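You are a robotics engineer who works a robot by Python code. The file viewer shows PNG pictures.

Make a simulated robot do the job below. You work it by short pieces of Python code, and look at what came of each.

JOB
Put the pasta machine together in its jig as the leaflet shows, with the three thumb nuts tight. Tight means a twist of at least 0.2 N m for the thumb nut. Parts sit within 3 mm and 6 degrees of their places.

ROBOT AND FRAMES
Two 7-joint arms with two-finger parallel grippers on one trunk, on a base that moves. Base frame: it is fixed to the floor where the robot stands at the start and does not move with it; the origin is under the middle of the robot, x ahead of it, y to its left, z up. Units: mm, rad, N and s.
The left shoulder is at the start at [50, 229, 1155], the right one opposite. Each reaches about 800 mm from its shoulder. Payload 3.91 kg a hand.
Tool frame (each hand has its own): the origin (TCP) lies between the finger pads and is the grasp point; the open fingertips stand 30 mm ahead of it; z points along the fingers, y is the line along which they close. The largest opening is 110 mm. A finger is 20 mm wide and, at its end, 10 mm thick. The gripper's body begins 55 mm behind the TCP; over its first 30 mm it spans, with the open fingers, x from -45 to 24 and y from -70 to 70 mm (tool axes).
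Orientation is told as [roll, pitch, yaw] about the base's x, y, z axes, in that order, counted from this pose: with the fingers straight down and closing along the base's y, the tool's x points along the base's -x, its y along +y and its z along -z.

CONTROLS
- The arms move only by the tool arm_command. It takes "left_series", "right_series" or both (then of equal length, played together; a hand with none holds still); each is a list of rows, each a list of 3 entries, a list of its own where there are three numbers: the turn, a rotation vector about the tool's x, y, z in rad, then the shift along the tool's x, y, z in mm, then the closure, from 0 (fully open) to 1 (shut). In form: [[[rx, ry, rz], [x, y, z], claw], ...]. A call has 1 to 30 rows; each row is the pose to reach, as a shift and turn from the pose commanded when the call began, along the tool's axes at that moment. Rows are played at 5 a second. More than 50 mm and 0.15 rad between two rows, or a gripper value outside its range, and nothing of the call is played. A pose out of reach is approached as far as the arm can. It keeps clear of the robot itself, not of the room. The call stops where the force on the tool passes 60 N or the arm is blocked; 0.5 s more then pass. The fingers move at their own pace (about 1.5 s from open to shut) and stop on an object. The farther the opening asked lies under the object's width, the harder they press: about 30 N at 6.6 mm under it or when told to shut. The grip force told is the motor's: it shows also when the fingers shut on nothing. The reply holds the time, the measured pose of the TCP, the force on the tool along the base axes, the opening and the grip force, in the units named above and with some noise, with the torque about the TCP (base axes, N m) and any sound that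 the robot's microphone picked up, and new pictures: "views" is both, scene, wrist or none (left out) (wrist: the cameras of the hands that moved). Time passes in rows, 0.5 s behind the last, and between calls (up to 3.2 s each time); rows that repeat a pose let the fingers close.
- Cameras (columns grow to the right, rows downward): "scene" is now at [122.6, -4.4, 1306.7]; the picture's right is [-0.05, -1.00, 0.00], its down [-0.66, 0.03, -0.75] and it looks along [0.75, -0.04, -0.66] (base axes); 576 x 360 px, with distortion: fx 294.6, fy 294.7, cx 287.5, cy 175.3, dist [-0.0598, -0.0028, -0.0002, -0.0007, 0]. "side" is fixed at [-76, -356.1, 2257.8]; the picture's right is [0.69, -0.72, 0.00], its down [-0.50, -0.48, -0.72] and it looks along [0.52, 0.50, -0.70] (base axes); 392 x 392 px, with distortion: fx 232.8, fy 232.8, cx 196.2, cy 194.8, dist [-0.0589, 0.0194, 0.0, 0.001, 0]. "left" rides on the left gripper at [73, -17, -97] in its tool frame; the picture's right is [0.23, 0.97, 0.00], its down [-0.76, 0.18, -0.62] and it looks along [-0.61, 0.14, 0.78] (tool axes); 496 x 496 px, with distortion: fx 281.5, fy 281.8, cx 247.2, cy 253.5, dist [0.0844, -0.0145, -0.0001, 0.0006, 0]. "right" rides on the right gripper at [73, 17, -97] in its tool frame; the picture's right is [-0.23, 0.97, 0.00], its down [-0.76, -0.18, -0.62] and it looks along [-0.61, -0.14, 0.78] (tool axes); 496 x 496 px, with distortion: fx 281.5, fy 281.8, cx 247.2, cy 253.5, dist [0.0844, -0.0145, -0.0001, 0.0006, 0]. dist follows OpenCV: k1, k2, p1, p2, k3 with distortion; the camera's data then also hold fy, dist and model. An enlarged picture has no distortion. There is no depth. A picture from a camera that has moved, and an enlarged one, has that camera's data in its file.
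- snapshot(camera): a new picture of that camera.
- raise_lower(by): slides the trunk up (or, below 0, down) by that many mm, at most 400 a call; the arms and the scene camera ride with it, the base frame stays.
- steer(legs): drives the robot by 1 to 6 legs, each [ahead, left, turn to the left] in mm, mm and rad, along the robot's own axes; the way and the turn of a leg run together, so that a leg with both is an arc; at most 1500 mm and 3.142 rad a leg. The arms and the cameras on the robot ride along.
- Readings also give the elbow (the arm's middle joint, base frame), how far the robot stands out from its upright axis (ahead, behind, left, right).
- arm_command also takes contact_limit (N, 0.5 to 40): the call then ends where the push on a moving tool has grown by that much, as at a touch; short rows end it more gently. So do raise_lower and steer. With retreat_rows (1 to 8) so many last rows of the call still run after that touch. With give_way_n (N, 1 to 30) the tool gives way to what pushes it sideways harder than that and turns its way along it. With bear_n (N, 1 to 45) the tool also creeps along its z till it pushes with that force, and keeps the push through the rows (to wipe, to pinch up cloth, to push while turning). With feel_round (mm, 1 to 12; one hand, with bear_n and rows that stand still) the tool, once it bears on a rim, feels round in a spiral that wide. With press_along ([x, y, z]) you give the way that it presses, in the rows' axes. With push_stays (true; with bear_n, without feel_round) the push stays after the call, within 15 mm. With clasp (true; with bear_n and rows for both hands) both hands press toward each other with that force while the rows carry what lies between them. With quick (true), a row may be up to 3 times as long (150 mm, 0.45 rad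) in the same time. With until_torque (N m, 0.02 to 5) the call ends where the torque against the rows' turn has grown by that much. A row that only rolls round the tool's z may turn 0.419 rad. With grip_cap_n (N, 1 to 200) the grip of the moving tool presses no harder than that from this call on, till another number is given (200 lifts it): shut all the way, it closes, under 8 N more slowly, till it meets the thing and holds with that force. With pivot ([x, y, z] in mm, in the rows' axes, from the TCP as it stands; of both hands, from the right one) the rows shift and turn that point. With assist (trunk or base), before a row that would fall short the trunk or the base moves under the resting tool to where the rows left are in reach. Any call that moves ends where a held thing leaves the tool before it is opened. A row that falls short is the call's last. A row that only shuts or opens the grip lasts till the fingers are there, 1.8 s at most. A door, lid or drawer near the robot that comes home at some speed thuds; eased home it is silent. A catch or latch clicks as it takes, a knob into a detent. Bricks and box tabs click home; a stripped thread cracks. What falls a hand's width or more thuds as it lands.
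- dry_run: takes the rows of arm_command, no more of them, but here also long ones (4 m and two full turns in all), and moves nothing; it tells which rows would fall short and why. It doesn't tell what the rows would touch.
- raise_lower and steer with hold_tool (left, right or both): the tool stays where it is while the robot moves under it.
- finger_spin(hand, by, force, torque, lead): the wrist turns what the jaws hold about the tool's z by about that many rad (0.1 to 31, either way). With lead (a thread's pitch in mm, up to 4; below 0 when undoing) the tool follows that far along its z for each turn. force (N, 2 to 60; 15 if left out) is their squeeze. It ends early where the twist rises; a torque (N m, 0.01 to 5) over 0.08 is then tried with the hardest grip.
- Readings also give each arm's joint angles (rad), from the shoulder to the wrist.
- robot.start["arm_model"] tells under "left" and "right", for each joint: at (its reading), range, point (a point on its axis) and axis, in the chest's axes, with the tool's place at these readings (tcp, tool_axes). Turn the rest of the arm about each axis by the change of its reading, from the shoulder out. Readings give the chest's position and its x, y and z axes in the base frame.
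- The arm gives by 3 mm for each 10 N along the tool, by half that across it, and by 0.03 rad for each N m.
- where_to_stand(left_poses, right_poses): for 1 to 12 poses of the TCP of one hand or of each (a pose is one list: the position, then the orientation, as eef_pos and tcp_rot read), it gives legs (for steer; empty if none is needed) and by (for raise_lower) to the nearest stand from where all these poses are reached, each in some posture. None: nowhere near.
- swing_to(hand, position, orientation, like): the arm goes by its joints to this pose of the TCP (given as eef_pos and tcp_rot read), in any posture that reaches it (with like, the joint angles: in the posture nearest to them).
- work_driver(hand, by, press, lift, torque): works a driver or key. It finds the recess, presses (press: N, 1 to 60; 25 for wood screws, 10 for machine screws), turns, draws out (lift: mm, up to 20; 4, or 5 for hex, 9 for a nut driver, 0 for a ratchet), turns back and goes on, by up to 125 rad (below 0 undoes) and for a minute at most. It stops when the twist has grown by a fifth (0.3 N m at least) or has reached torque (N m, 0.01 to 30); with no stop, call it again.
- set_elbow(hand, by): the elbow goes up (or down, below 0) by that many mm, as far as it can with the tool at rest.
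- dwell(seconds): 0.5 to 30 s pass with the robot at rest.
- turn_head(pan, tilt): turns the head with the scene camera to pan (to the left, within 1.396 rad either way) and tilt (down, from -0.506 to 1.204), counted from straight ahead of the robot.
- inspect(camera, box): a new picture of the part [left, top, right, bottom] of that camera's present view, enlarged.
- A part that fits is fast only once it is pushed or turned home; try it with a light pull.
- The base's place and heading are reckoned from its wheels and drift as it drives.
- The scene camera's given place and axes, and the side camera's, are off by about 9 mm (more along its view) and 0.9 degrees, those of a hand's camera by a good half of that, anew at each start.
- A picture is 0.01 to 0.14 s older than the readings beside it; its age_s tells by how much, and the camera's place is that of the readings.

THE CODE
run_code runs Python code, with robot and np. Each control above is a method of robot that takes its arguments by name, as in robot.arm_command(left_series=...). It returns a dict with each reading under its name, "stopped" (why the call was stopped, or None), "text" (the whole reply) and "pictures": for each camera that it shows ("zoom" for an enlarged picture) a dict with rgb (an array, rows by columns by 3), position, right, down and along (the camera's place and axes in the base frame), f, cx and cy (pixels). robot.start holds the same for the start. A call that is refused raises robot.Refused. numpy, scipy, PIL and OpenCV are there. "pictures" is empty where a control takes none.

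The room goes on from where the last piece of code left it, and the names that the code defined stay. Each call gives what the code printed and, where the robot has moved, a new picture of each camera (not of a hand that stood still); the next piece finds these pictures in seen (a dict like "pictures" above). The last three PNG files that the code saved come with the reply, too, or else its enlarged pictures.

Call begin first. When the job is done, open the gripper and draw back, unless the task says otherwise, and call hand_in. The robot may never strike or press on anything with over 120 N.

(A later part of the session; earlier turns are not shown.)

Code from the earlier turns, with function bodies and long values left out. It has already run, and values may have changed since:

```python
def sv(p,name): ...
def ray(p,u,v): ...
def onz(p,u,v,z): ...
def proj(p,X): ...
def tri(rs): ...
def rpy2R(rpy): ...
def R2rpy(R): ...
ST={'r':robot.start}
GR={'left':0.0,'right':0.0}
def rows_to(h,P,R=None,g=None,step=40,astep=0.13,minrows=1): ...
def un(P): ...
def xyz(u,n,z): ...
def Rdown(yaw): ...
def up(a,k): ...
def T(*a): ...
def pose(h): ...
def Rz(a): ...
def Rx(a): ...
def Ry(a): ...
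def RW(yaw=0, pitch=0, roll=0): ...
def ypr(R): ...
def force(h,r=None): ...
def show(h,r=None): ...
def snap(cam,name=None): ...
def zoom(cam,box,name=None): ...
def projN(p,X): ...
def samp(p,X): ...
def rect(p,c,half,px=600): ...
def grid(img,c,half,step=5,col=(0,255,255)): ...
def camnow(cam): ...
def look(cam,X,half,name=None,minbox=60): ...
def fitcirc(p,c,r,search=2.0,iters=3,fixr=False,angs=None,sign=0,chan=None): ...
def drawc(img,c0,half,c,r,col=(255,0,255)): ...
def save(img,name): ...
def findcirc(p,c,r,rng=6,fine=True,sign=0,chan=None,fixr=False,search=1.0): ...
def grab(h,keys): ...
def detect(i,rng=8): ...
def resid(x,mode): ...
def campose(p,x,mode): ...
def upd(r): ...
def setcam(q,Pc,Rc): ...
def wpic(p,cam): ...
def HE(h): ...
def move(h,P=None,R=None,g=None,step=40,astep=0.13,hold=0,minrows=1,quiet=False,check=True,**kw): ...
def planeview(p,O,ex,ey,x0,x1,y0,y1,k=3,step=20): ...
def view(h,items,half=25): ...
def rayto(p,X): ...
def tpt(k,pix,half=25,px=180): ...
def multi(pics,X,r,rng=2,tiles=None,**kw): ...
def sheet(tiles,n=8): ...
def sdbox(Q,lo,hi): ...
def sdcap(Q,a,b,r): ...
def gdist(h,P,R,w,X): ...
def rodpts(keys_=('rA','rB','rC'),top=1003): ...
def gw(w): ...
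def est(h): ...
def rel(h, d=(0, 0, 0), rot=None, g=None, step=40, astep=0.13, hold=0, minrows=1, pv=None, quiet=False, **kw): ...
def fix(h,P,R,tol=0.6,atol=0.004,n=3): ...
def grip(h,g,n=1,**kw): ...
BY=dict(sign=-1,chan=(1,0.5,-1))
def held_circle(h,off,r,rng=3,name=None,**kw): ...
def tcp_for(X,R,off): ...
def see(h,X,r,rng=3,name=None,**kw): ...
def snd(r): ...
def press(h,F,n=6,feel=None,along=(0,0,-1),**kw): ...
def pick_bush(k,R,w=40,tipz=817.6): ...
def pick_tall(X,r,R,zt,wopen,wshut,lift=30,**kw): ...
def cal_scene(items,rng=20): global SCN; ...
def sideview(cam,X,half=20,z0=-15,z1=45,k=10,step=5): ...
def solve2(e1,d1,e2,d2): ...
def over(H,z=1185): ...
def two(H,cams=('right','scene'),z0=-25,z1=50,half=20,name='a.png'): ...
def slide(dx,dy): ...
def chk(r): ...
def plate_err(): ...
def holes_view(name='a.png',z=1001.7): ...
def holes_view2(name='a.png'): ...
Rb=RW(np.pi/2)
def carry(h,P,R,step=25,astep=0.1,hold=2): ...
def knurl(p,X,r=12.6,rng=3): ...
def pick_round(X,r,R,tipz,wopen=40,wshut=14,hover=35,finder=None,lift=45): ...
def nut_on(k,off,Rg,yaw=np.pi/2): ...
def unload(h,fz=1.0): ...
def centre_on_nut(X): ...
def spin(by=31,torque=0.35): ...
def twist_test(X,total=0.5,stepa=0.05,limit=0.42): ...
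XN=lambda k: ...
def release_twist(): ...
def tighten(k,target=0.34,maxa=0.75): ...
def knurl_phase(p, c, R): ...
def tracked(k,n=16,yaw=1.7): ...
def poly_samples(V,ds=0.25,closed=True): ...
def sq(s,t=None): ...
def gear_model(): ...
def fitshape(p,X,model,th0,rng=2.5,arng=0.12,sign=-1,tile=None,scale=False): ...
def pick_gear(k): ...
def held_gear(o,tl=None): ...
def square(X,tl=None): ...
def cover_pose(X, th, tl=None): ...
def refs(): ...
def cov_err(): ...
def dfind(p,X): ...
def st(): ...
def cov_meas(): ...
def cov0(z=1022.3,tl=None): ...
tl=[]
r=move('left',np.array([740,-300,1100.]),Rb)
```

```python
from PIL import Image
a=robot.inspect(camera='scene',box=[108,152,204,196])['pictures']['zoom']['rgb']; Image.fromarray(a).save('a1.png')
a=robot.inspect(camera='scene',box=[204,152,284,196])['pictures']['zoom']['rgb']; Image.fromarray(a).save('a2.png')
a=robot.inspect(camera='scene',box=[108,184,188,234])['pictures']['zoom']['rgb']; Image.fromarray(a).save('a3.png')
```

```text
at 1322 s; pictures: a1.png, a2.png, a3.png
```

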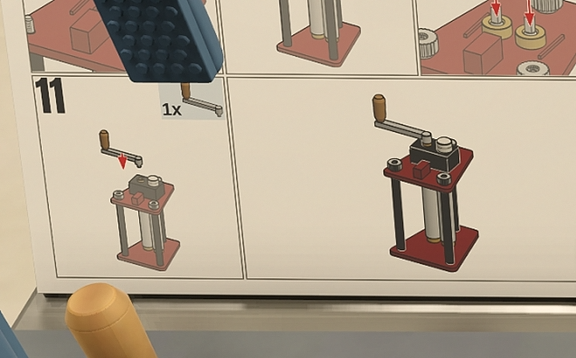

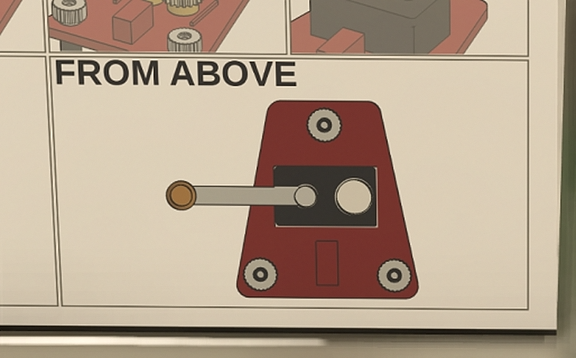

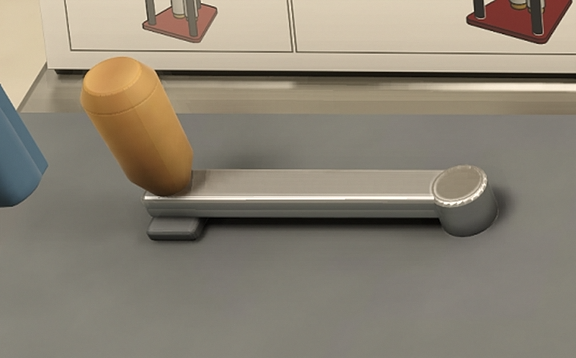

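```python
ps=snap('scene'); pl=snap('left')
print(type(ps), list(ps.keys()))
import cv2
for z in (805,810,815):
    print(z, onz(ps,282,194,z), onz(ps,112,193,z))
print('tray far', onz(ps,213,201,815.8), onz(ps,108,200,815.8))
# top right corner of the board: ray, on plane u=const of the bottom right corner
b=onz(ps,282,194,810)
o=np.array(ps['position']); d=onz(ps,282,67,900)-o
t=(b[0]-o[0])/d[0]; print('top corner (same u)', o+t*d)
for zz in (950,1000,1050): print(zz,onz(ps,282,67,zz))
for (c,r_) in [(70,214),(43,60)]:
    print(onz(pl,c,r_,810))
```

```text
<class 'dict'> ['position', 'right', 'down', 'along', 'f', 'cx', 'cy', 'fy', 'dist', 'model', 'age_s', 'rgb', 'cam', 'gpos', 'gR']
805 [940.489 -68.038 805.   ] [512.139 -72.548 805.   ]
810 [940.644 -72.843 810.   ] [516.369 -77.31  810.   ]
815 [940.798 -77.648 815.   ] [520.599 -82.073 815.   ]
tray far [ 778.151 -104.054  815.8  ] [ 521.853 -106.316  815.8  ]
top corner (same u) [ 940.644   13.862 1091.253]
950 [931.166 360.402 950.   ]
1000 [ 934.521  237.736 1000.   ]
1050 [ 937.876  115.07  1050.   ]
[525.636 -74.227 810.   ]
[725.33  -77.539 810.   ]
at 1322 s; pictures: none, as the robot has not moved
```

```python
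r=move('left',np.array([696,-160,980.]),Rb,g=gw(38)); snd(r)
r=move('left',np.array([696,-147.3,885.]),Rb,step=20,hold=2,contact_limit=8); snd(r)
HUB=np.array([696,-147.3,832.8])
p=look('left',HUB,22)
save(grid(rect(p,HUB,16),HUB,16),'a.png')
print(see('left',HUB,8.5,rng=3,name='b.png'))
```

```text
left pos [ 694.2 -157.2  980.5] ypr [ 1.568 -0.003  0.002] F [-0.3 -0.5  0.4] T [-0.01  0.01  0.  ] w 38.1 gf 0.1 stop None
left pos [ 696.4 -147.5  886. ] ypr [ 1.568  0.006 -0.001] F [-0.  -0.7  0.3] T [-0.01  0.   -0.02] w 38.1 gf 0.0 stop None
see [ 696.78 -146.47  832.8 ] 8.21 0.62 d [0.78 0.83 0.  ]
[ 696.782 -146.469  832.8  ]
at 1328 s; pictures: scene, left, side, a.png, b.png
```

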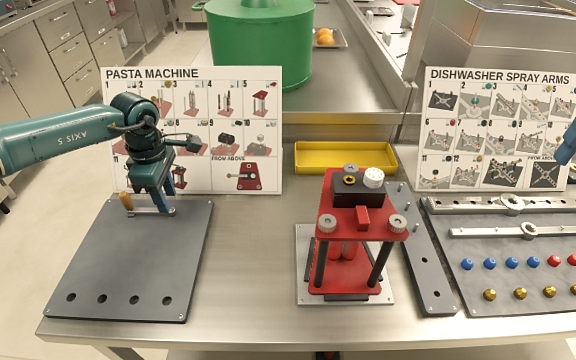

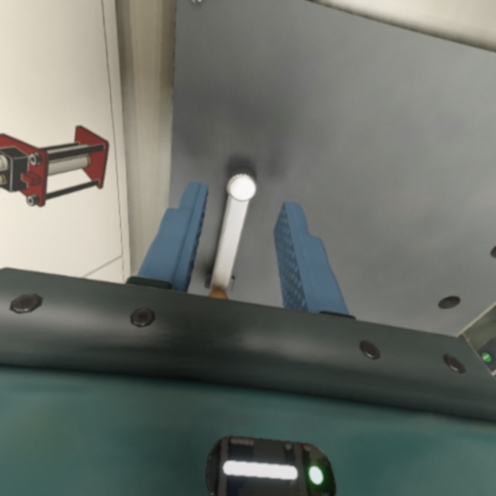

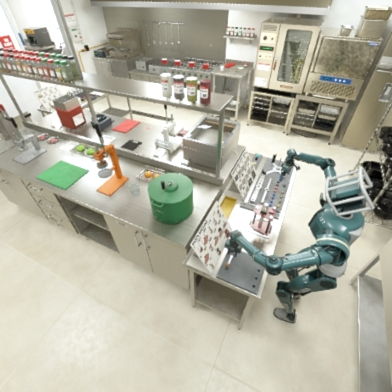

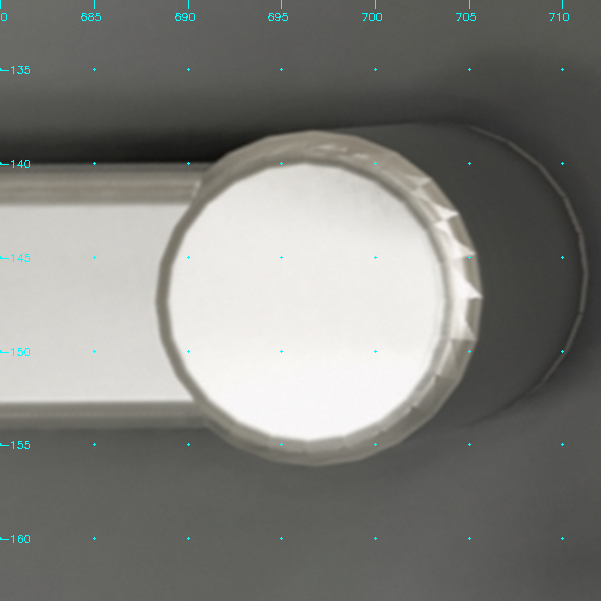

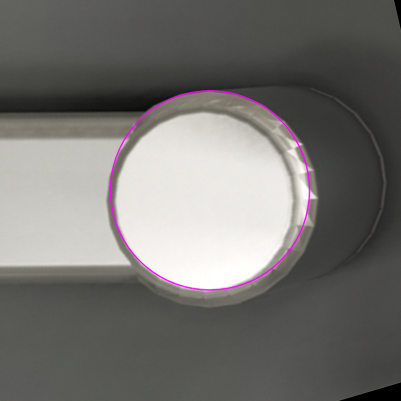

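```python
c=see('left',[696.3,-147.3,832.8],7.4,rng=1,search=0.4,sign=-1,name='b.png')
def armdir(cam,c,zt,x0=-14,x1=-75,name=None):
    X=np.array([c[0]+(x0+x1)/2,c[1],zt])
    p=look(cam,X,abs(x1-x0)/2+8)
    us=np.linspace(c[0]+x0,c[0]+x1,25); out=[]
    for u in us:
        ns=np.arange(-9,9.01,0.1)
        Q=np.stack([np.full_like(ns,u),c[1]+ns,np.full_like(ns,zt)],1)
        v=samp(p,Q); v=np.asarray(v,float)
        if v.ndim>1: v=v.mean(-1)
        from scipy.ndimage import gaussian_filter1d
        g=gaussian_filter1d(v,2.0,order=1)
        i0=np.argmax(np.where(ns<-2,g,-1e9)); i1=np.argmin(np.where(ns>2,g,1e9))
        out.append((u,c[1]+ns[i0],c[1]+ns[i1]))
    out=np.array(out)
    f0=np.polyfit(out[:,0]-c[0],out[:,1],1); f1=np.polyfit(out[:,0]-c[0],out[:,2],1)
    print('edges',f0,f1,'res',np.std(out[:,1]-np.polyval(f0,out[:,0]-c[0])),np.std(out[:,2]-np.polyval(f1,out[:,0]-c[0])))
    if name: save(grid(rect(p,X,abs(x1-x0)/2+8),X,abs(x1-x0)/2+8,step=10),name)
    return (f0[0]+f1[0])/2
print(armdir('left',c,830.5,name='a.png'))
print(est('left'))
```

```text
see [ 696.27 -147.43  832.8 ] 7.33 1.0 d [-0.03 -0.13  0.  ]
edges [   0.    -156.429] [   0.    -145.329] res 1.1368683772161604e-14 1.2138432625796794e-14
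2.304624541545727e-16
(array([ 696.109, -148.295,  885.825]), array([[ 1.   , -0.003, -0.006],
       [-0.003, -1.   ,  0.001],
       [-0.006, -0.001, -1.   ]]))
at 1328 s; pictures: b.png, a.png
```

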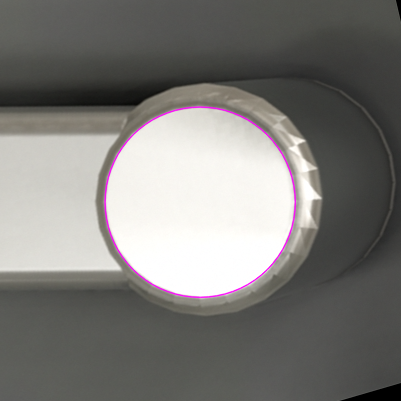

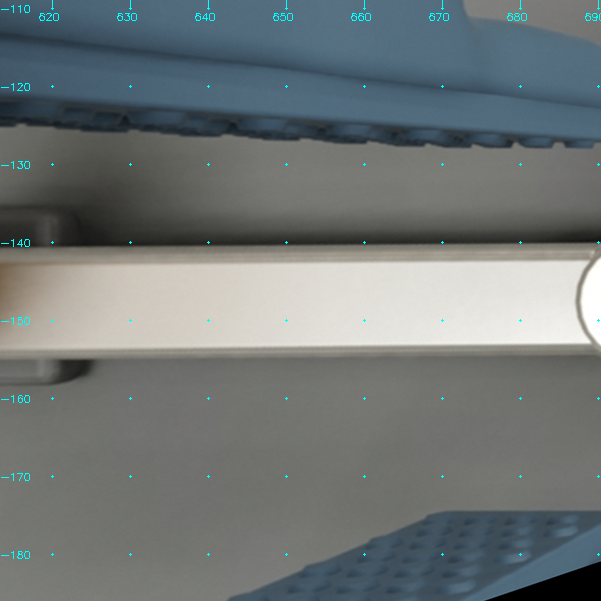

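```python
P,R=est('left')
r=rel('left',(c[0]-P[0],c[1]-P[1],-20),step=6,hold=2,contact_limit=5); snd(r)
c=see('left',[696.3,-147.3,832.8],7.35,rng=1.5,search=0.4,sign=-1)
P,R=est('left'); print(P,ypr(R))
r=rel('left',(c[0]-P[0],c[1]-P[1],849.8-P[2]),step=4,hold=2,contact_limit=4); snd(r)
c=see('left',[696.3,-147.3,832.8],7.35,rng=1.5,search=0.4,sign=-1,name='b.png')
P,R=est('left'); print(P,ypr(R), c-P)
p=look('scene',[680,-147,835],45,name='a.png')
```

```text
left pos [ 695.7 -148.4  865.4] ypr [ 1.568  0.006 -0.001] F [ 0.2  0.6 -0.2] T [-0.01  0.    0.  ] w 38.1 gf 0.1 stop None
see [ 695.4  -147.71  832.8 ] 7.32 0.91 d [-0.9  -0.41  0.  ]
[ 695.295 -149.046  865.131] [ 1.569  0.006 -0.   ]
left pos [ 696.6 -147.3  850.7] ypr [ 1.568  0.006 -0.001] F [-0.3  0.4  1. ] T [ 0.01 -0.01 -0.04] w 38.1 gf 0.1 stop None
see [ 696.17 -147.46  832.8 ] 8.91 0.72 d [-0.13 -0.16  0.  ]
[ 695.529 -147.735  850.145] [ 1.568  0.006 -0.001] [  0.644   0.272 -17.345]
at 1331 s; pictures: scene, left, side, b.png, a.png
```

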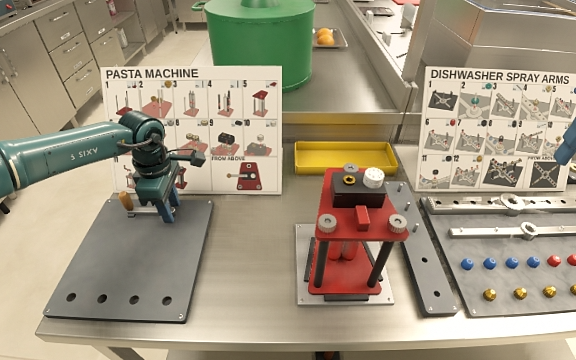

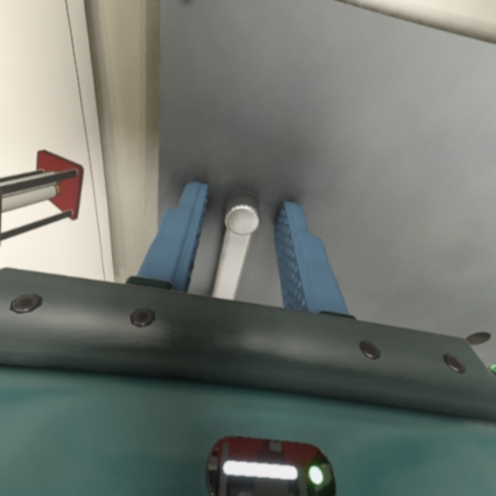

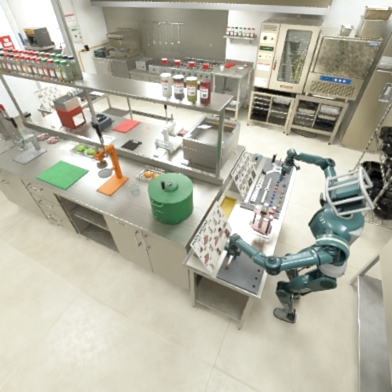

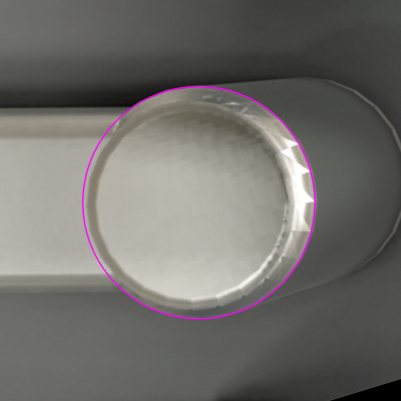

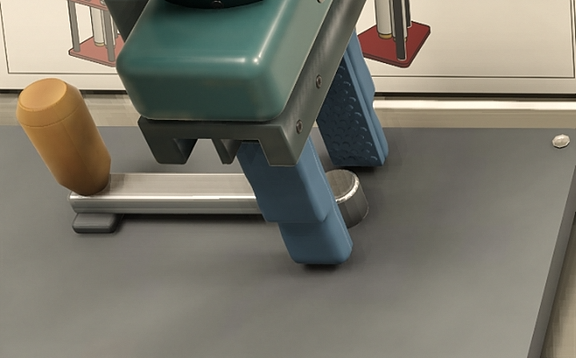

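```python
r=grip('left',gw(8),3); snd(r)
P0,Rg=est('left')
c0=see('left',[696.2,-147.4,831.3],9,rng=1.5,search=0.5,sign=-1,name='b.png')
print('off',Rg.T@(c0-P0))
r=rel('left',(0,0,12),step=2,hold=1,contact_limit=8); snd(r)
r=rel('left',(0,0,28),step=4,hold=3,contact_limit=8); snd(r)
print(r.get('left_mean force'))
P,R=est('left')
p=look('scene',P+np.array([-35,0,-20]),65,name='a.png')
p=look('scene',P+np.array([0,0,-35]),25,name='c.png')
```

```text
left pos [ 696.6 -147.2  850.8] ypr [ 1.568  0.006 -0.001] F [-0.4 -0.2  0.3] T [-0.02  0.01 -0.02] w 16.9 gf 27.2 stop None
see [ 694.74 -146.95  831.3 ] 8.54 0.43 d [-1.46  0.45  0.  ]
off [-0.666 -0.697 18.939]
left pos [ 696.  -147.2  861.4] ypr [ 1.568  0.006 -0.001] F [0.6 0.5 0.8] T [-0.02  0.01 -0.01] w 18.0 gf 0.0 stop None
left pos [ 695.8 -146.2  889.9] ypr [ 1.568  0.006 -0.001] F [ 0.5  0.2 -1.8] T [-0.   -0.07  0.03] w 16.3 gf 27.1 stop None
[-0.22, 0.02, -0.63]
at 1336 s; pictures: scene, left, side, b.png, a.png, c.png
```

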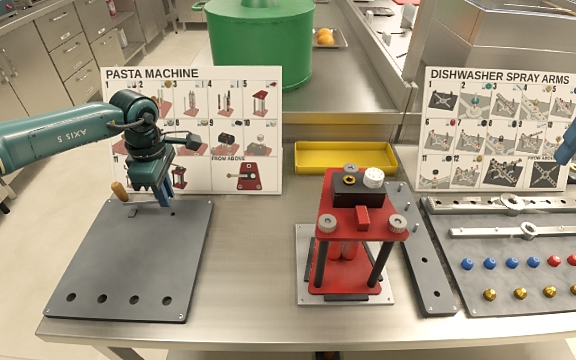

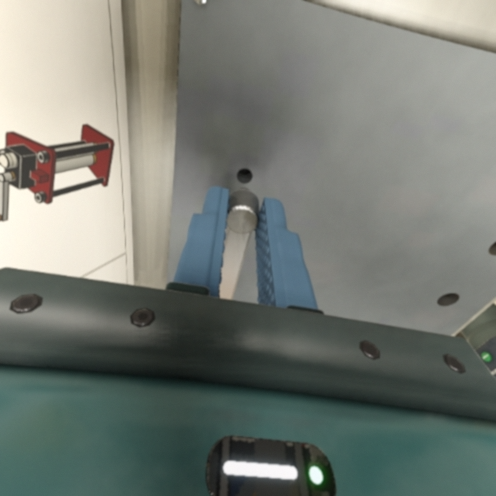

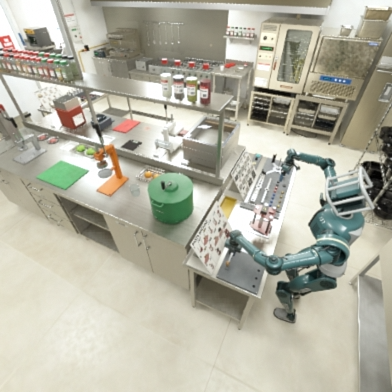

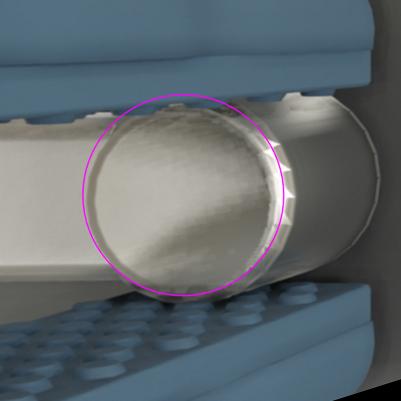

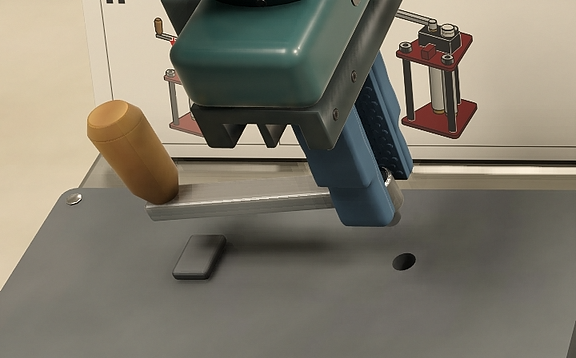

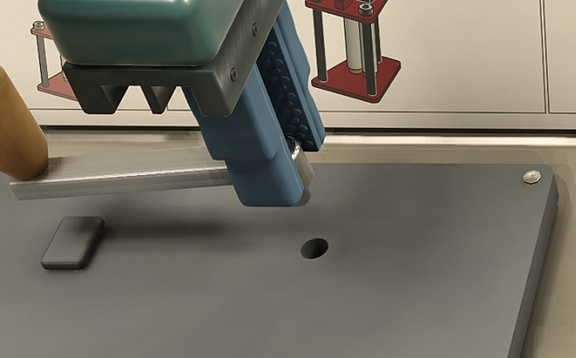

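```python
print({k:(v if k!='r' else None) for k,v in ST.items()})
for i in range(5):
    r=robot.dwell(seconds=0.5); upd(r)
    print(r['clock'],r['left_grip_width'],r['left_gripper_force'],r.get('left_mean force'),r['left_torque'])
P,R=est('left')
img=sideview('scene',P+np.array([-45,-7,-20]),half=65,z0=-40,z1=55,k=6,step=10)
try: save(img,'a.png')
except Exception as e: print(e,type(img))
p=look('left',P+np.array([0,0,-22]),25,name='b.png')
```

```text
{'r': None}
1336.7 16.3 26.8 [0.15, -0.08, -0.34] [0.01, -0.03, -0.02]
1337.2 16.3 27.3 [-0.19, 0.06, -0.95] [0.0, -0.02, -0.05]
1337.7 16.3 26.6 [-0.02, -0.06, -0.15] [0.04, -0.05, 0.0]
1338.2 16.3 27.1 [-0.47, -0.43, -0.64] [0.03, -0.03, -0.01]
1338.8 16.3 27.3 [-0.15, 0.04, -0.38] [0.0, -0.03, 0.05]
'tuple' object has no attribute '__array_interface__' <class 'tuple'>
at 1339 s; pictures: scene, side, b.png
```

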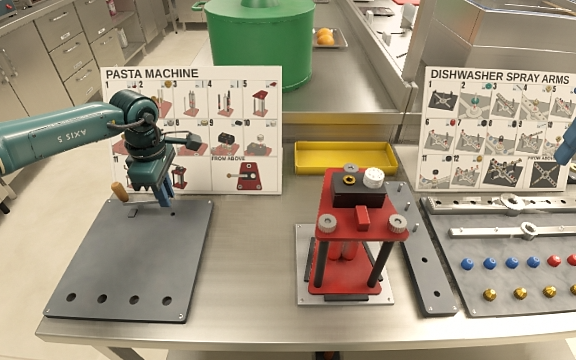

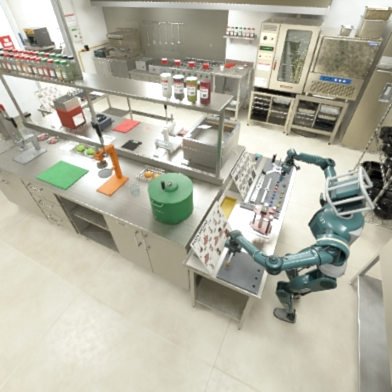

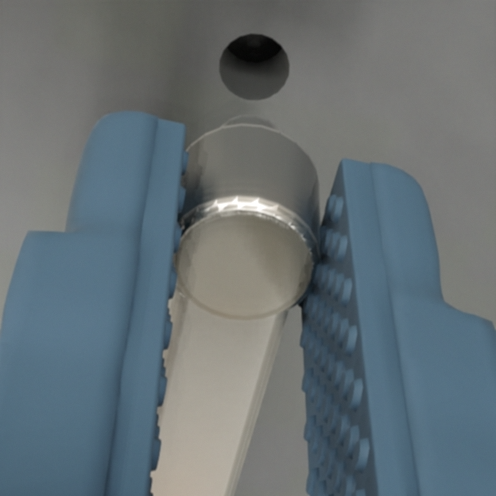

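```python
P,R=est('left'); print(P)
p=look('scene',P+np.array([-45,0,-15]),70)
O=np.array([P[0],P[1]-7,P[2]])
img=planeview(p,O,np.array([1,0,0.]),np.array([0,0,1.]),-125,25,-60,40,k=6,step=10)
print(type(img))
save(img,'a.png')
import dis
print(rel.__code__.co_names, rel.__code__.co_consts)
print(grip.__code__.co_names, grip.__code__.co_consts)
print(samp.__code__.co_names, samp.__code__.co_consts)
print(GR)
```

```text
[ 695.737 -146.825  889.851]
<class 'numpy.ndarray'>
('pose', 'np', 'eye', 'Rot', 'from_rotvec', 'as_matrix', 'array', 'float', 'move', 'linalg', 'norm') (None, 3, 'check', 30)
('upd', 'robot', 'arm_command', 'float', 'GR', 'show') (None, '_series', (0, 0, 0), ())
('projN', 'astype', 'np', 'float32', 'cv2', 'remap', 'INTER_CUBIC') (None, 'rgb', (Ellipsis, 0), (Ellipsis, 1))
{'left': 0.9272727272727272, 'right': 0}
at 1339 s; pictures: a.png
```

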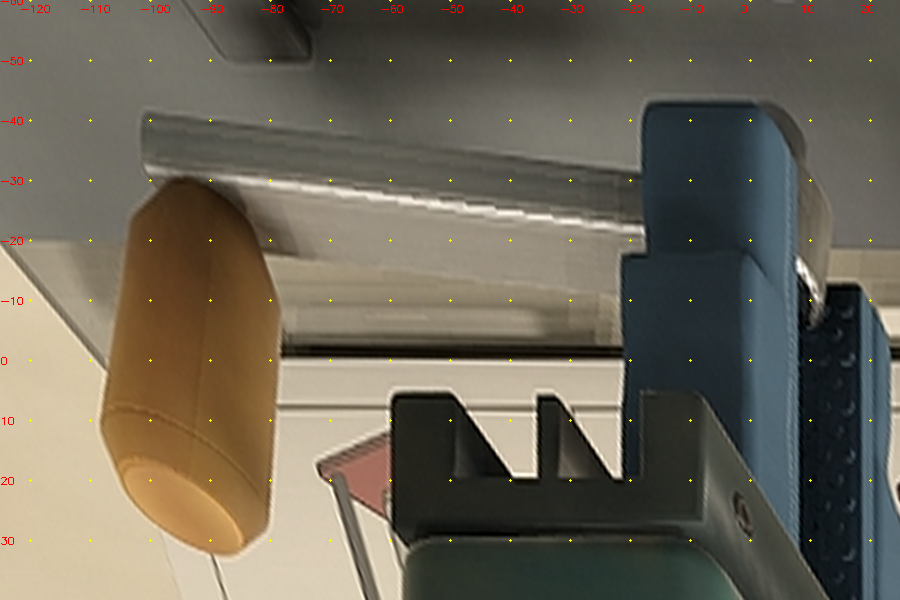

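```python
P,R=pose('left')
print(rows_to('left',P+np.array([0,0,6]),R,step=2))
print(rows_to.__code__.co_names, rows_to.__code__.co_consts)
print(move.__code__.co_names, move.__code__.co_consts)
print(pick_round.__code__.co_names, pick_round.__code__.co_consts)
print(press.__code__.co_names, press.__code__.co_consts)
```

```text
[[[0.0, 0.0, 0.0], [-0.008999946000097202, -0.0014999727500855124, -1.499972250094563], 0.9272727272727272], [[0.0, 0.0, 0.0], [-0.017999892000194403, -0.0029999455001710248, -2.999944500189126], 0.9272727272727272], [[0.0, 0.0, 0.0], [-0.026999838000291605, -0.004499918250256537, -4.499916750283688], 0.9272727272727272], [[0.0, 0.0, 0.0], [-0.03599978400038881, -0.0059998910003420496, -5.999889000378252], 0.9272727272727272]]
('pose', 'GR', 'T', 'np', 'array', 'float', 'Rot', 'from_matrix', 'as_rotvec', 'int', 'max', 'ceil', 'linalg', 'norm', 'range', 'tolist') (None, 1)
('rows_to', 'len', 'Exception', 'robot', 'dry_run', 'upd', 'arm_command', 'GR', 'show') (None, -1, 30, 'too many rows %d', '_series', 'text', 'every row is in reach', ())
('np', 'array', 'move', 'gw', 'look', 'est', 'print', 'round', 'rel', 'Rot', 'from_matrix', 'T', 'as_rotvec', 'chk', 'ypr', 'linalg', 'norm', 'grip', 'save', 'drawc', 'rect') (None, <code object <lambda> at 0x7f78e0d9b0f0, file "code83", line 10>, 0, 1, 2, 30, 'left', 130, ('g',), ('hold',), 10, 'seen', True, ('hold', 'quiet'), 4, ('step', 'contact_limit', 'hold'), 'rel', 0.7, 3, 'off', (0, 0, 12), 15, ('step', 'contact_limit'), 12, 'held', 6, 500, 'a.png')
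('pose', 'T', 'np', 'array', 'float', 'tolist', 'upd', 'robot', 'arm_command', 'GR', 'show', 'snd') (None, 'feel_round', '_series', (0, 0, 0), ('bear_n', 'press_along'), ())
at 1339 s; pictures: none, as the robot has not moved
```

```python
P,R=pose('left')
Rc=Ry(0.125)@Rb
print(Rc@np.array([0,0,1.]))
r=move('left',np.array([696,-165,930.]),Rc,step=10,astep=0.04,hold=1); snd(r)
r=carry('left',np.array([760,-260,1030.]),Rc)
r=carry('left',np.array([860,-280,1120.]),Rc)
P,R=est('left'); print(P,ypr(R))
p=look('scene',P+np.array([-45,0,-15]),75,name='b.png')
O=np.array([P[0],P[1]-7,P[2]])
img=planeview(p,O,np.array([1,0,0.]),np.array([0,0,-1.]),-125,25,-40,70,k=6,step=10)
save(img,'a.png')
```

```text
[-0.125  0.    -0.992]
left pos [ 696.8 -165.5  929.9] ypr [1.576 0.129 0.   ] F [ 0.2  0.3 -0.8] T [-0.02 -0.04 -0.02] w 16.3 gf 26.7 stop None
left pos [ 756.7 -261.1 1030.7] ypr [ 1.567  0.117 -0.003] F [-0.6  0.3 -1.2] T [ 0.01 -0.08  0.  ] w 16.3 gf 27.0 stop None
left pos [ 862.5 -277.9 1117.8] ypr [1.568 0.124 0.007] F [-0.1 -0.3  0.2] T [ 0.01 -0.08 -0.02] w 16.3 gf 26.4 stop None
[ 862.062 -278.381 1118.251] [1.568 0.124 0.006]
at 1344 s; pictures: scene, left, side, b.png, a.png
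```

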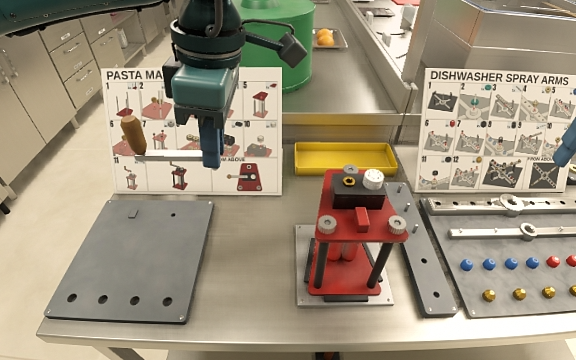

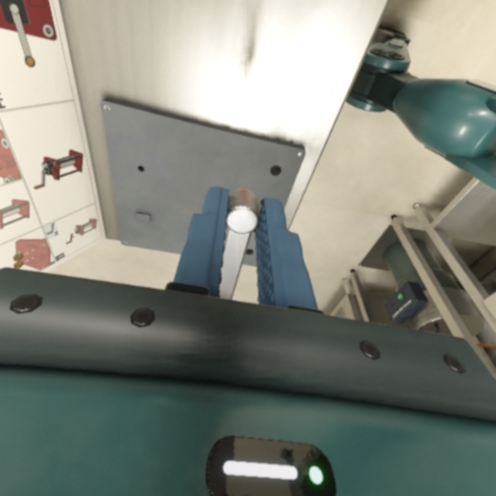

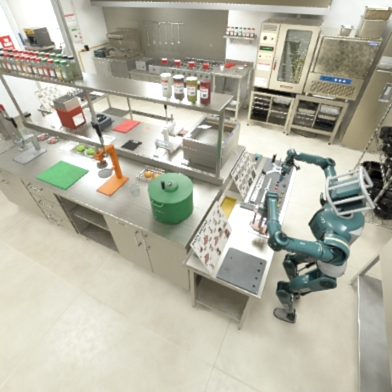

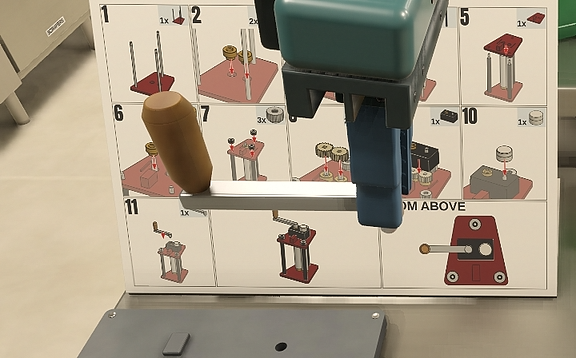

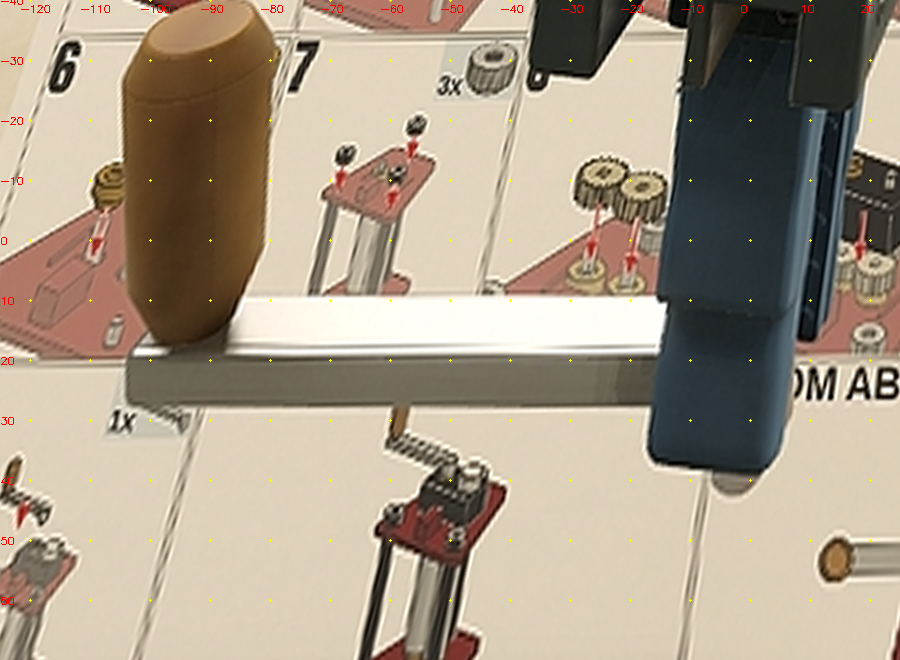

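```python
r=carry('left',np.array([1051.2,-252.5,1118.]),Rc)
r=move('left',np.array([1051.2,-252.5,1100.]),Rc,step=8,hold=3); snd(r)
P,R=est('left'); print(P,ypr(R))
Hh=P+np.array([-4.2,0,-17.3])
ch=see('left',Hh,7.35,rng=2.5,search=0.4,sign=-1,name='a.png')
cb=see('left',[1047,-252.7,1027.3],9,search=0.6,name='b.png',**BY)
print('hub-P',ch-P,'bush-hub',cb-ch)
p=look('scene',[1040,-252,1050],45)
img=planeview(p,np.array([1047,-252.5,1027.3]),np.array([1,0,0.]),np.array([0,0,-1.]),-30,30,-50,20,k=12,step=5)
save(img,'c.png')
```

```text
left pos [1049.8 -252.8 1118.3] ypr [ 1.57   0.127 -0.008] F [ 0.8  0.1 -0.1] T [ 0.03 -0.07  0.02] w 16.3 gf 27.3 stop None
left pos [1051.3 -252.5 1101.3] ypr [1.578 0.124 0.002] F [ 0.7  0.1 -1.2] T [-0.03 -0.06  0.  ] w 16.3 gf 27.2 stop None
[1051.629 -252.889 1101.969] [1.577 0.124 0.002]
see [1049.83 -252.24 1084.67] 7.23 0.86 d [2.4  0.65 0.  ]
see [1046.62 -251.57 1027.3 ] 9.01 0.98 d [-0.38  1.13  0.  ]
hub-P [ -1.797   0.651 -17.3  ] bush-hub [ -3.215   0.667 -57.369]
at 1347 s; pictures: scene, left, side, a.png, b.png, c.png
```

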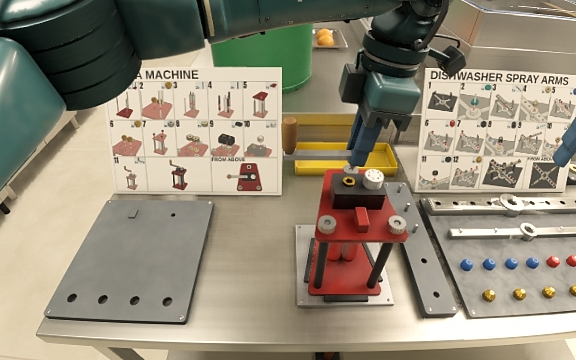

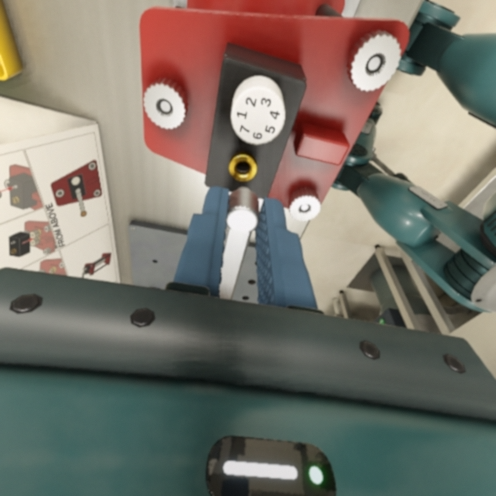

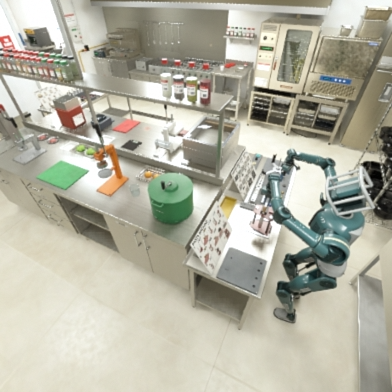

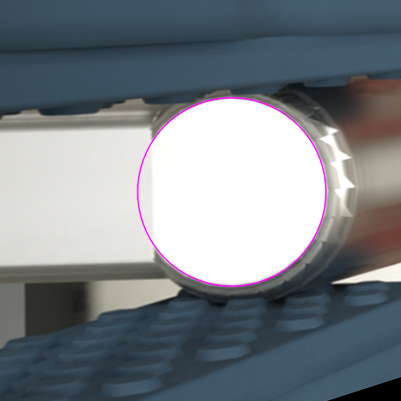

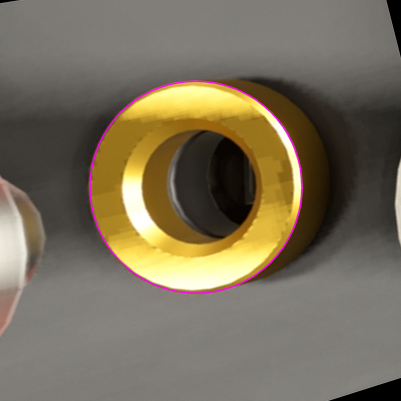

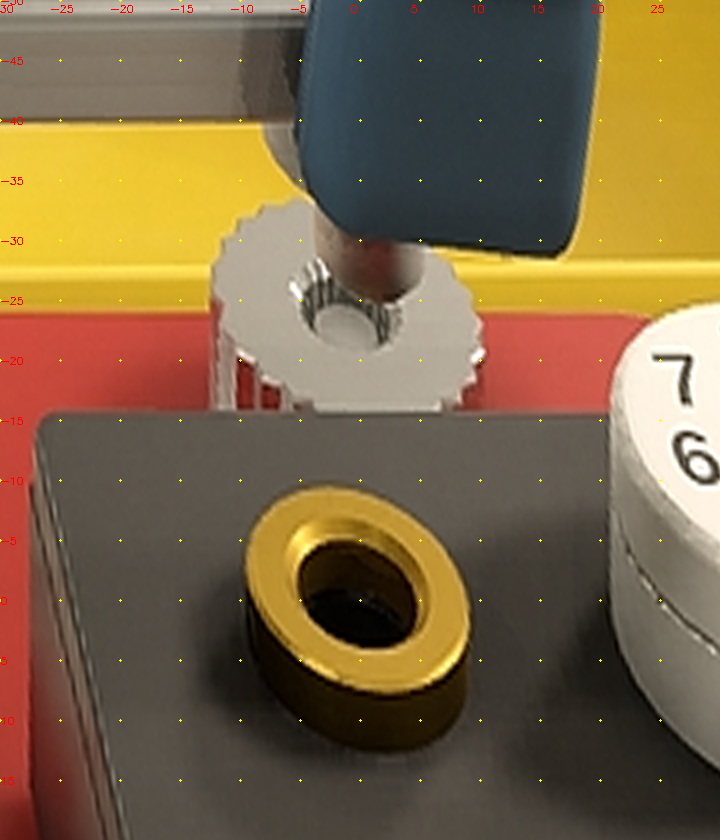

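```python
r=rel('left',(-0.9,0.9,-14),step=3,hold=2,contact_limit=4); snd(r)
P,R=est('left'); print(P,ypr(R))
ch=see('left',P+np.array([-3.5,0.3,-19.5]),7.35,rng=2.,search=0.4,sign=-1)
X=P+np.array([-35,0,-22]); p=look('left',X,45); save(grid(rect(p,X,45),X,45,step=10),'a.png')
p=look('left',[1047,-252,1035],22,name='b.png')
p=look('scene',[1040,-252,1040],40)
img=planeview(p,np.array([1047,-252.5,1027.3]),np.array([1,0,0.]),np.array([0,0,-1.]),-30,30,-40,20,k=12,step=5)
save(img,'c.png')
```

```text
left pos [1049.9 -250.8 1086.7] ypr [1.578 0.124 0.002] F [ 0.8  0.8 -1.4] T [ 0.01 -0.04  0.  ] w 16.3 gf 26.8 stop None
[1049.982 -251.628 1087.311] [1.578 0.125 0.002]
see [1046.39 -251.27 1067.81] 7.37 1.0 d [-0.09  0.06  0.  ]
at 1349 s; pictures: scene, left, side, a.png, b.png, c.png
```

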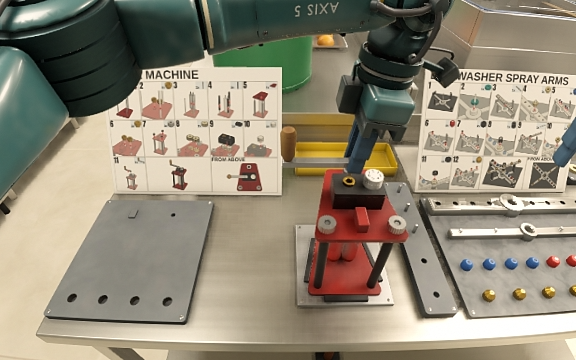

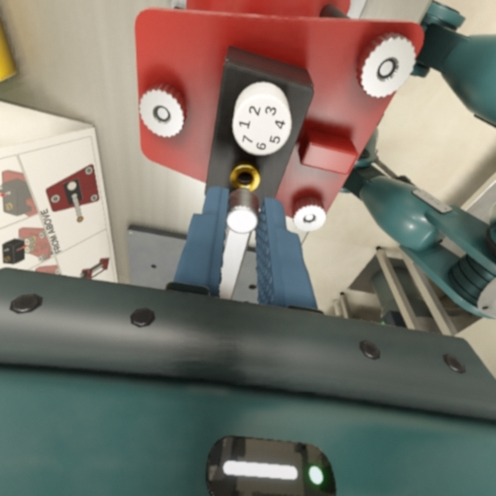

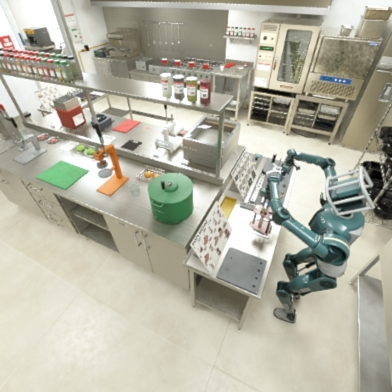

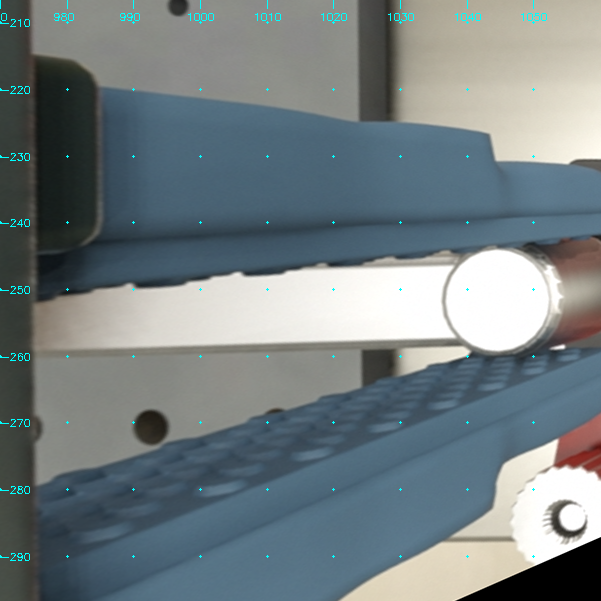

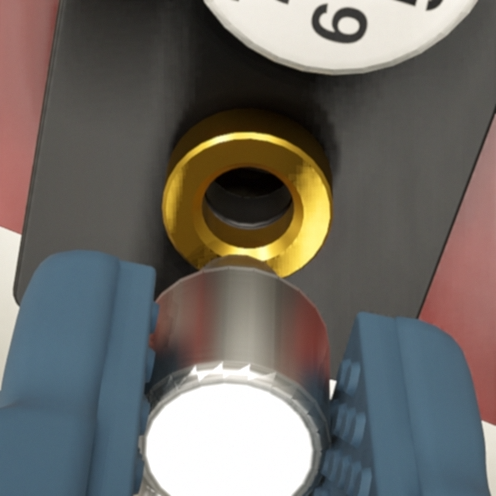

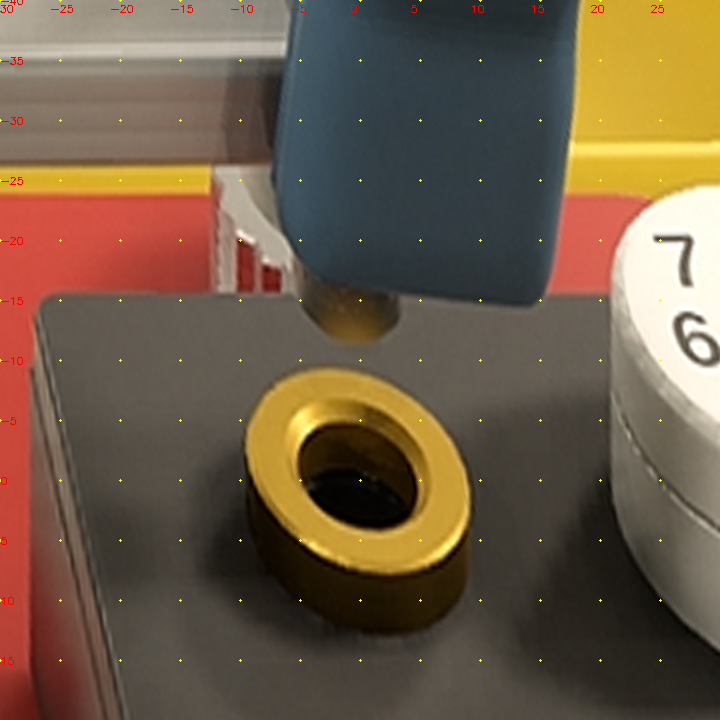

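```python
P,R=est('left')
piv=np.array([-3.5,0.3,0])
d=piv-Rz(-0.02)@piv
r=rel('left',d+np.array([0.4,0,0]),rot=(0,0,-0.02),hold=3); snd(r)
def crank_err(name='a.png'):
    P,R=est('left')
    Hh=P+np.array([-3.5,0.3,-19.5]); Bb=np.array([1047,-252.5,1027.3])
    p=look('left',(Hh+Bb)/2,26)
    a=findcirc(p,Hh,7.35,rng=2,search=0.4,sign=-1)
    b=findcirc(p,Bb,9,rng=2.5,search=0.6,**BY)
    print(a,b)
    print('bush-hub',b[0]-a[0],'TCP',P,ypr(R))
    i1=drawc(rect(p,Hh,14,400),Hh,14,a[0],a[1]); i2=drawc(rect(p,Bb,14,400),Bb,14,b[0],b[1])
    save(np.hstack([i1,i2]),name)
    return b[0]-a[0]
e=crank_err()
p=look('scene',[1040,-252,1040],40)
img=planeview(p,np.array([1047,-252.5,1027.3]),np.array([1,0,0.]),np.array([0,0,-1.]),-30,30,-40,20,k=12,step=5)
save(img,'c.png')
```

```text
left pos [1051.9 -253.1 1086.7] ypr [1.554 0.124 0.003] F [ 0.2 -0.7 -1.1] T [ 0.   -0.02 -0.01] w 16.3 gf 26.9 stop None
(array([1048.146, -252.904, 1067.651]), np.float64(7.428972069929849), 1.0, array([[1055.694, -252.904],
       [1055.644, -252.511],
       [1055.613, -252.119],
       [1055.522, -251.736],
       [1055.49 , -251.343],
       [1055.398, -250.961],
       [1055.286, -250.584],
       [1055.118, -250.227],
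       [1054.968, -249.866],
       [1054.8  , -249.513],
       [1054.648, -249.149],
       [1054.409, -248.836],
       [1054.155, -248.537],
       [1053.918, -248.229],
       [1053.695, -247.906],
       [1053.426, -247.623],
       [1053.116, -247.383],
       [1052.795, -247.162],
       [1052.488, -246.926],
       [1052.191, -246.673],
       [1051.859, -246.47 ],
       [1051.499, -246.32 ],
       [1051.15 , -246.154],
       [1050.778, -246.043],
       [1050.428, -245.876],
       [1050.067, -245.728],
       [1049.681, -245.676],
       [1049.301, -245.606],
       [1048.917, -245.555],
       [1048.533, -245.485],
       [1048.145, -245.475],
       [1047.758, -245.525],
       [1047.372, -245.555],
       [1046.995, -245.645],
       [1046.608, -245.676],
       [1046.222, -245.728],
       [1045.861, -245.876],
       [1045.496, -246.006],
       [1045.139, -246.154],
       [1044.79 , -246.32 ],
       [1044.43 , -246.47 ],
       [1044.12 , -246.707],
       [1043.801, -246.926],
       [1043.494, -247.162],
       [1043.2  , -247.413],
       [1042.891, -247.651],
       [1042.623, -247.933],
       [1042.371, -248.229],
       [1042.166, -248.561],
       [1041.914, -248.858],
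       [1041.676, -249.169],
       [1041.489, -249.513],
       [1041.357, -249.882],
       [1041.209, -250.242],
       [1041.041, -250.596],
       [1040.891, -250.961],
       [1040.838, -251.351],
       [1040.807, -251.742],
       [1040.716, -252.123],
       [1040.685, -252.513],
       [1040.635, -252.904],
       [1040.685, -253.295],
       [1040.716, -253.685],
       [1040.767, -254.073],
       [1040.838, -254.457],
       [1040.891, -254.848],
       [1041.041, -255.212],
       [1041.171, -255.581],
       [1041.357, -255.926],
       [1041.489, -256.295],
       [1041.641, -256.659],
       [1041.88 , -256.972],
       [1042.134, -257.271],
       [1042.371, -257.58 ],
       [1042.623, -257.875],
       [1042.863, -258.186],
       [1043.173, -258.425],
       [1043.469, -258.678],
       [1043.778, -258.915],
       [1044.098, -259.135],
       [1044.43 , -259.338],
       [1044.772, -259.524],
       [1045.139, -259.655],
       [1045.496, -259.803],
       [1045.861, -259.932],
       [1046.222, -260.081],
       [1046.608, -260.132],
       [1046.995, -260.163],
       [1047.376, -260.213],
       [1047.758, -260.284],
       [1048.145, -260.334],
       [1048.531, -260.284],
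       [1048.913, -260.213],
       [1049.294, -260.163],
       [1049.673, -260.093],
       [1050.057, -260.042],
       [1050.428, -259.932],
       [1050.778, -259.766],
       [1051.15 , -259.655],
       [1051.499, -259.488],
       [1051.839, -259.304],
       [1052.191, -259.135],
       [1052.488, -258.882],
       [1052.795, -258.647],
       [1053.089, -258.396],
       [1053.398, -258.158],
       [1053.695, -257.902],
       [1053.918, -257.58 ],
       [1054.155, -257.271],
       [1054.375, -256.951],
       [1054.648, -256.659],
       [1054.8  , -256.295],
       [1054.968, -255.942],
       [1055.118, -255.581],
       [1055.286, -255.225],
       [1055.437, -254.858],
       [1055.49 , -254.466],
       [1055.562, -254.079],
       [1055.613, -253.689],
       [1055.644, -253.297]])) (array([1047.091, -252.419, 1027.3  ]), np.float64(8.97853244849567), 0.7666666666666667, array([[1056.107, -252.424],
       [1056.055, -251.954],
       [1056.057, -251.481],
       [1055.956, -251.019],
       [1055.871, -250.557],
       [1055.761, -250.1  ],
       [1055.627, -249.649],
       [1055.47 , -249.206],
       [1055.291, -248.772],
       [1055.053, -248.365],
       [1054.829, -247.954],
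       [1054.618, -247.533],
       [1054.32 , -247.169],
       [1054.066, -246.773],
       [1053.731, -246.442],
       [1053.437, -246.074],
       [1053.069, -245.781],
       [1052.713, -245.477],
       [1052.366, -245.159],
       [1051.978, -244.893],
       [1051.557, -244.682],
       [1051.146, -244.459],
       [1050.74 , -244.221],
       [1050.291, -244.078],
       [1049.85 , -243.922],
       [1049.401, -243.789],
       [1048.955, -243.641],
       [1048.492, -243.555],
       [1048.026, -243.494],
       [1047.558, -243.457],
       [1047.088, -243.445],
       [1046.618, -243.457],
       [1046.153, -243.534],
       [1045.683, -243.555],
       [1045.221, -243.641],
       [1044.774, -243.789],
       [1044.313, -243.884],
       [1043.87 , -244.041],
       [1043.436, -244.221],
       [1043.011, -244.423],
       [1042.598, -244.648],
       [1042.176, -244.86 ],
       [1041.763, -245.095],
       [1041.362, -245.352],
       [1040.999, -245.662],
       [1040.654, -245.99 ],
       [1040.356, -246.362],
       [1040.11 , -246.773],
       [1039.824, -247.146],
       [1039.49 , -247.49 ],
       [1039.242, -247.894],
       [1039.052, -248.329],
       [1038.41 , -248.56 ],
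       [1039.079, -249.349],
       [1038.586, -249.661],
       [1038.994, -250.255],
       [1038.305, -250.557],
       [1038.101, -251.   ],
       [1038.476, -251.518],
       [1038.481, -251.973],
       [1038.669, -252.424],
       [1037.522, -252.925],
       [1037.84 , -253.396],
       [1038.259, -253.822],
       [1037.757, -254.407],
       [1037.835, -254.903],
       [1039.005, -255.05 ],
       [1038.294, -255.799],
       [1039.433, -255.832],
       [1039.159, -256.464],
       [1038.792, -257.213],
       [1039.155, -257.575],
       [1039.759, -257.748],
       [1039.768, -258.351],
       [1040.742, -258.137],
       [1041.022, -258.49 ],
       [1041.053, -259.126],
       [1041.387, -259.464],
       [1041.763, -259.753],
       [1042.176, -259.988],
       [1042.598, -260.2  ],
       [1043.011, -260.424],
       [1043.436, -260.626],
       [1043.87 , -260.806],
       [1044.313, -260.963],
       [1044.764, -261.097],
       [1045.229, -261.167],
       [1045.696, -261.213],
       [1046.158, -261.274],
       [1046.622, -261.31 ],
       [1047.088, -261.323],
       [1047.549, -261.231],
       [1048.014, -261.234],
       [1048.461, -261.095],
       [1048.905, -260.972],
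       [1049.36 , -260.903],
       [1049.801, -260.773],
       [1050.22 , -260.582],
       [1050.626, -260.371],
       [1051.019, -260.139],
       [1051.417, -259.923],
       [1051.782, -259.652],
       [1052.413, -259.753],
       [1052.789, -259.464],
       [1053.149, -259.156],
       [1053.494, -258.829],
       [1053.82 , -258.485],
       [1054.128, -258.125],
       [1054.417, -257.748],
       [1054.685, -257.358],
       [1054.899, -256.933],
       [1055.124, -256.518],
       [1055.364, -256.108],
       [1055.508, -255.656],
       [1055.665, -255.211],
       [1055.8  , -254.758],
       [1055.91 , -254.299],
       [1055.996, -253.834],
       [1056.057, -253.366],
       [1056.094, -252.896]]))
bush-hub [ -1.056   0.484 -40.351] TCP [1051.679 -253.306 1087.151] [1.555 0.124 0.003]
at 1350 s; pictures: scene, side, a.png, c.png
```

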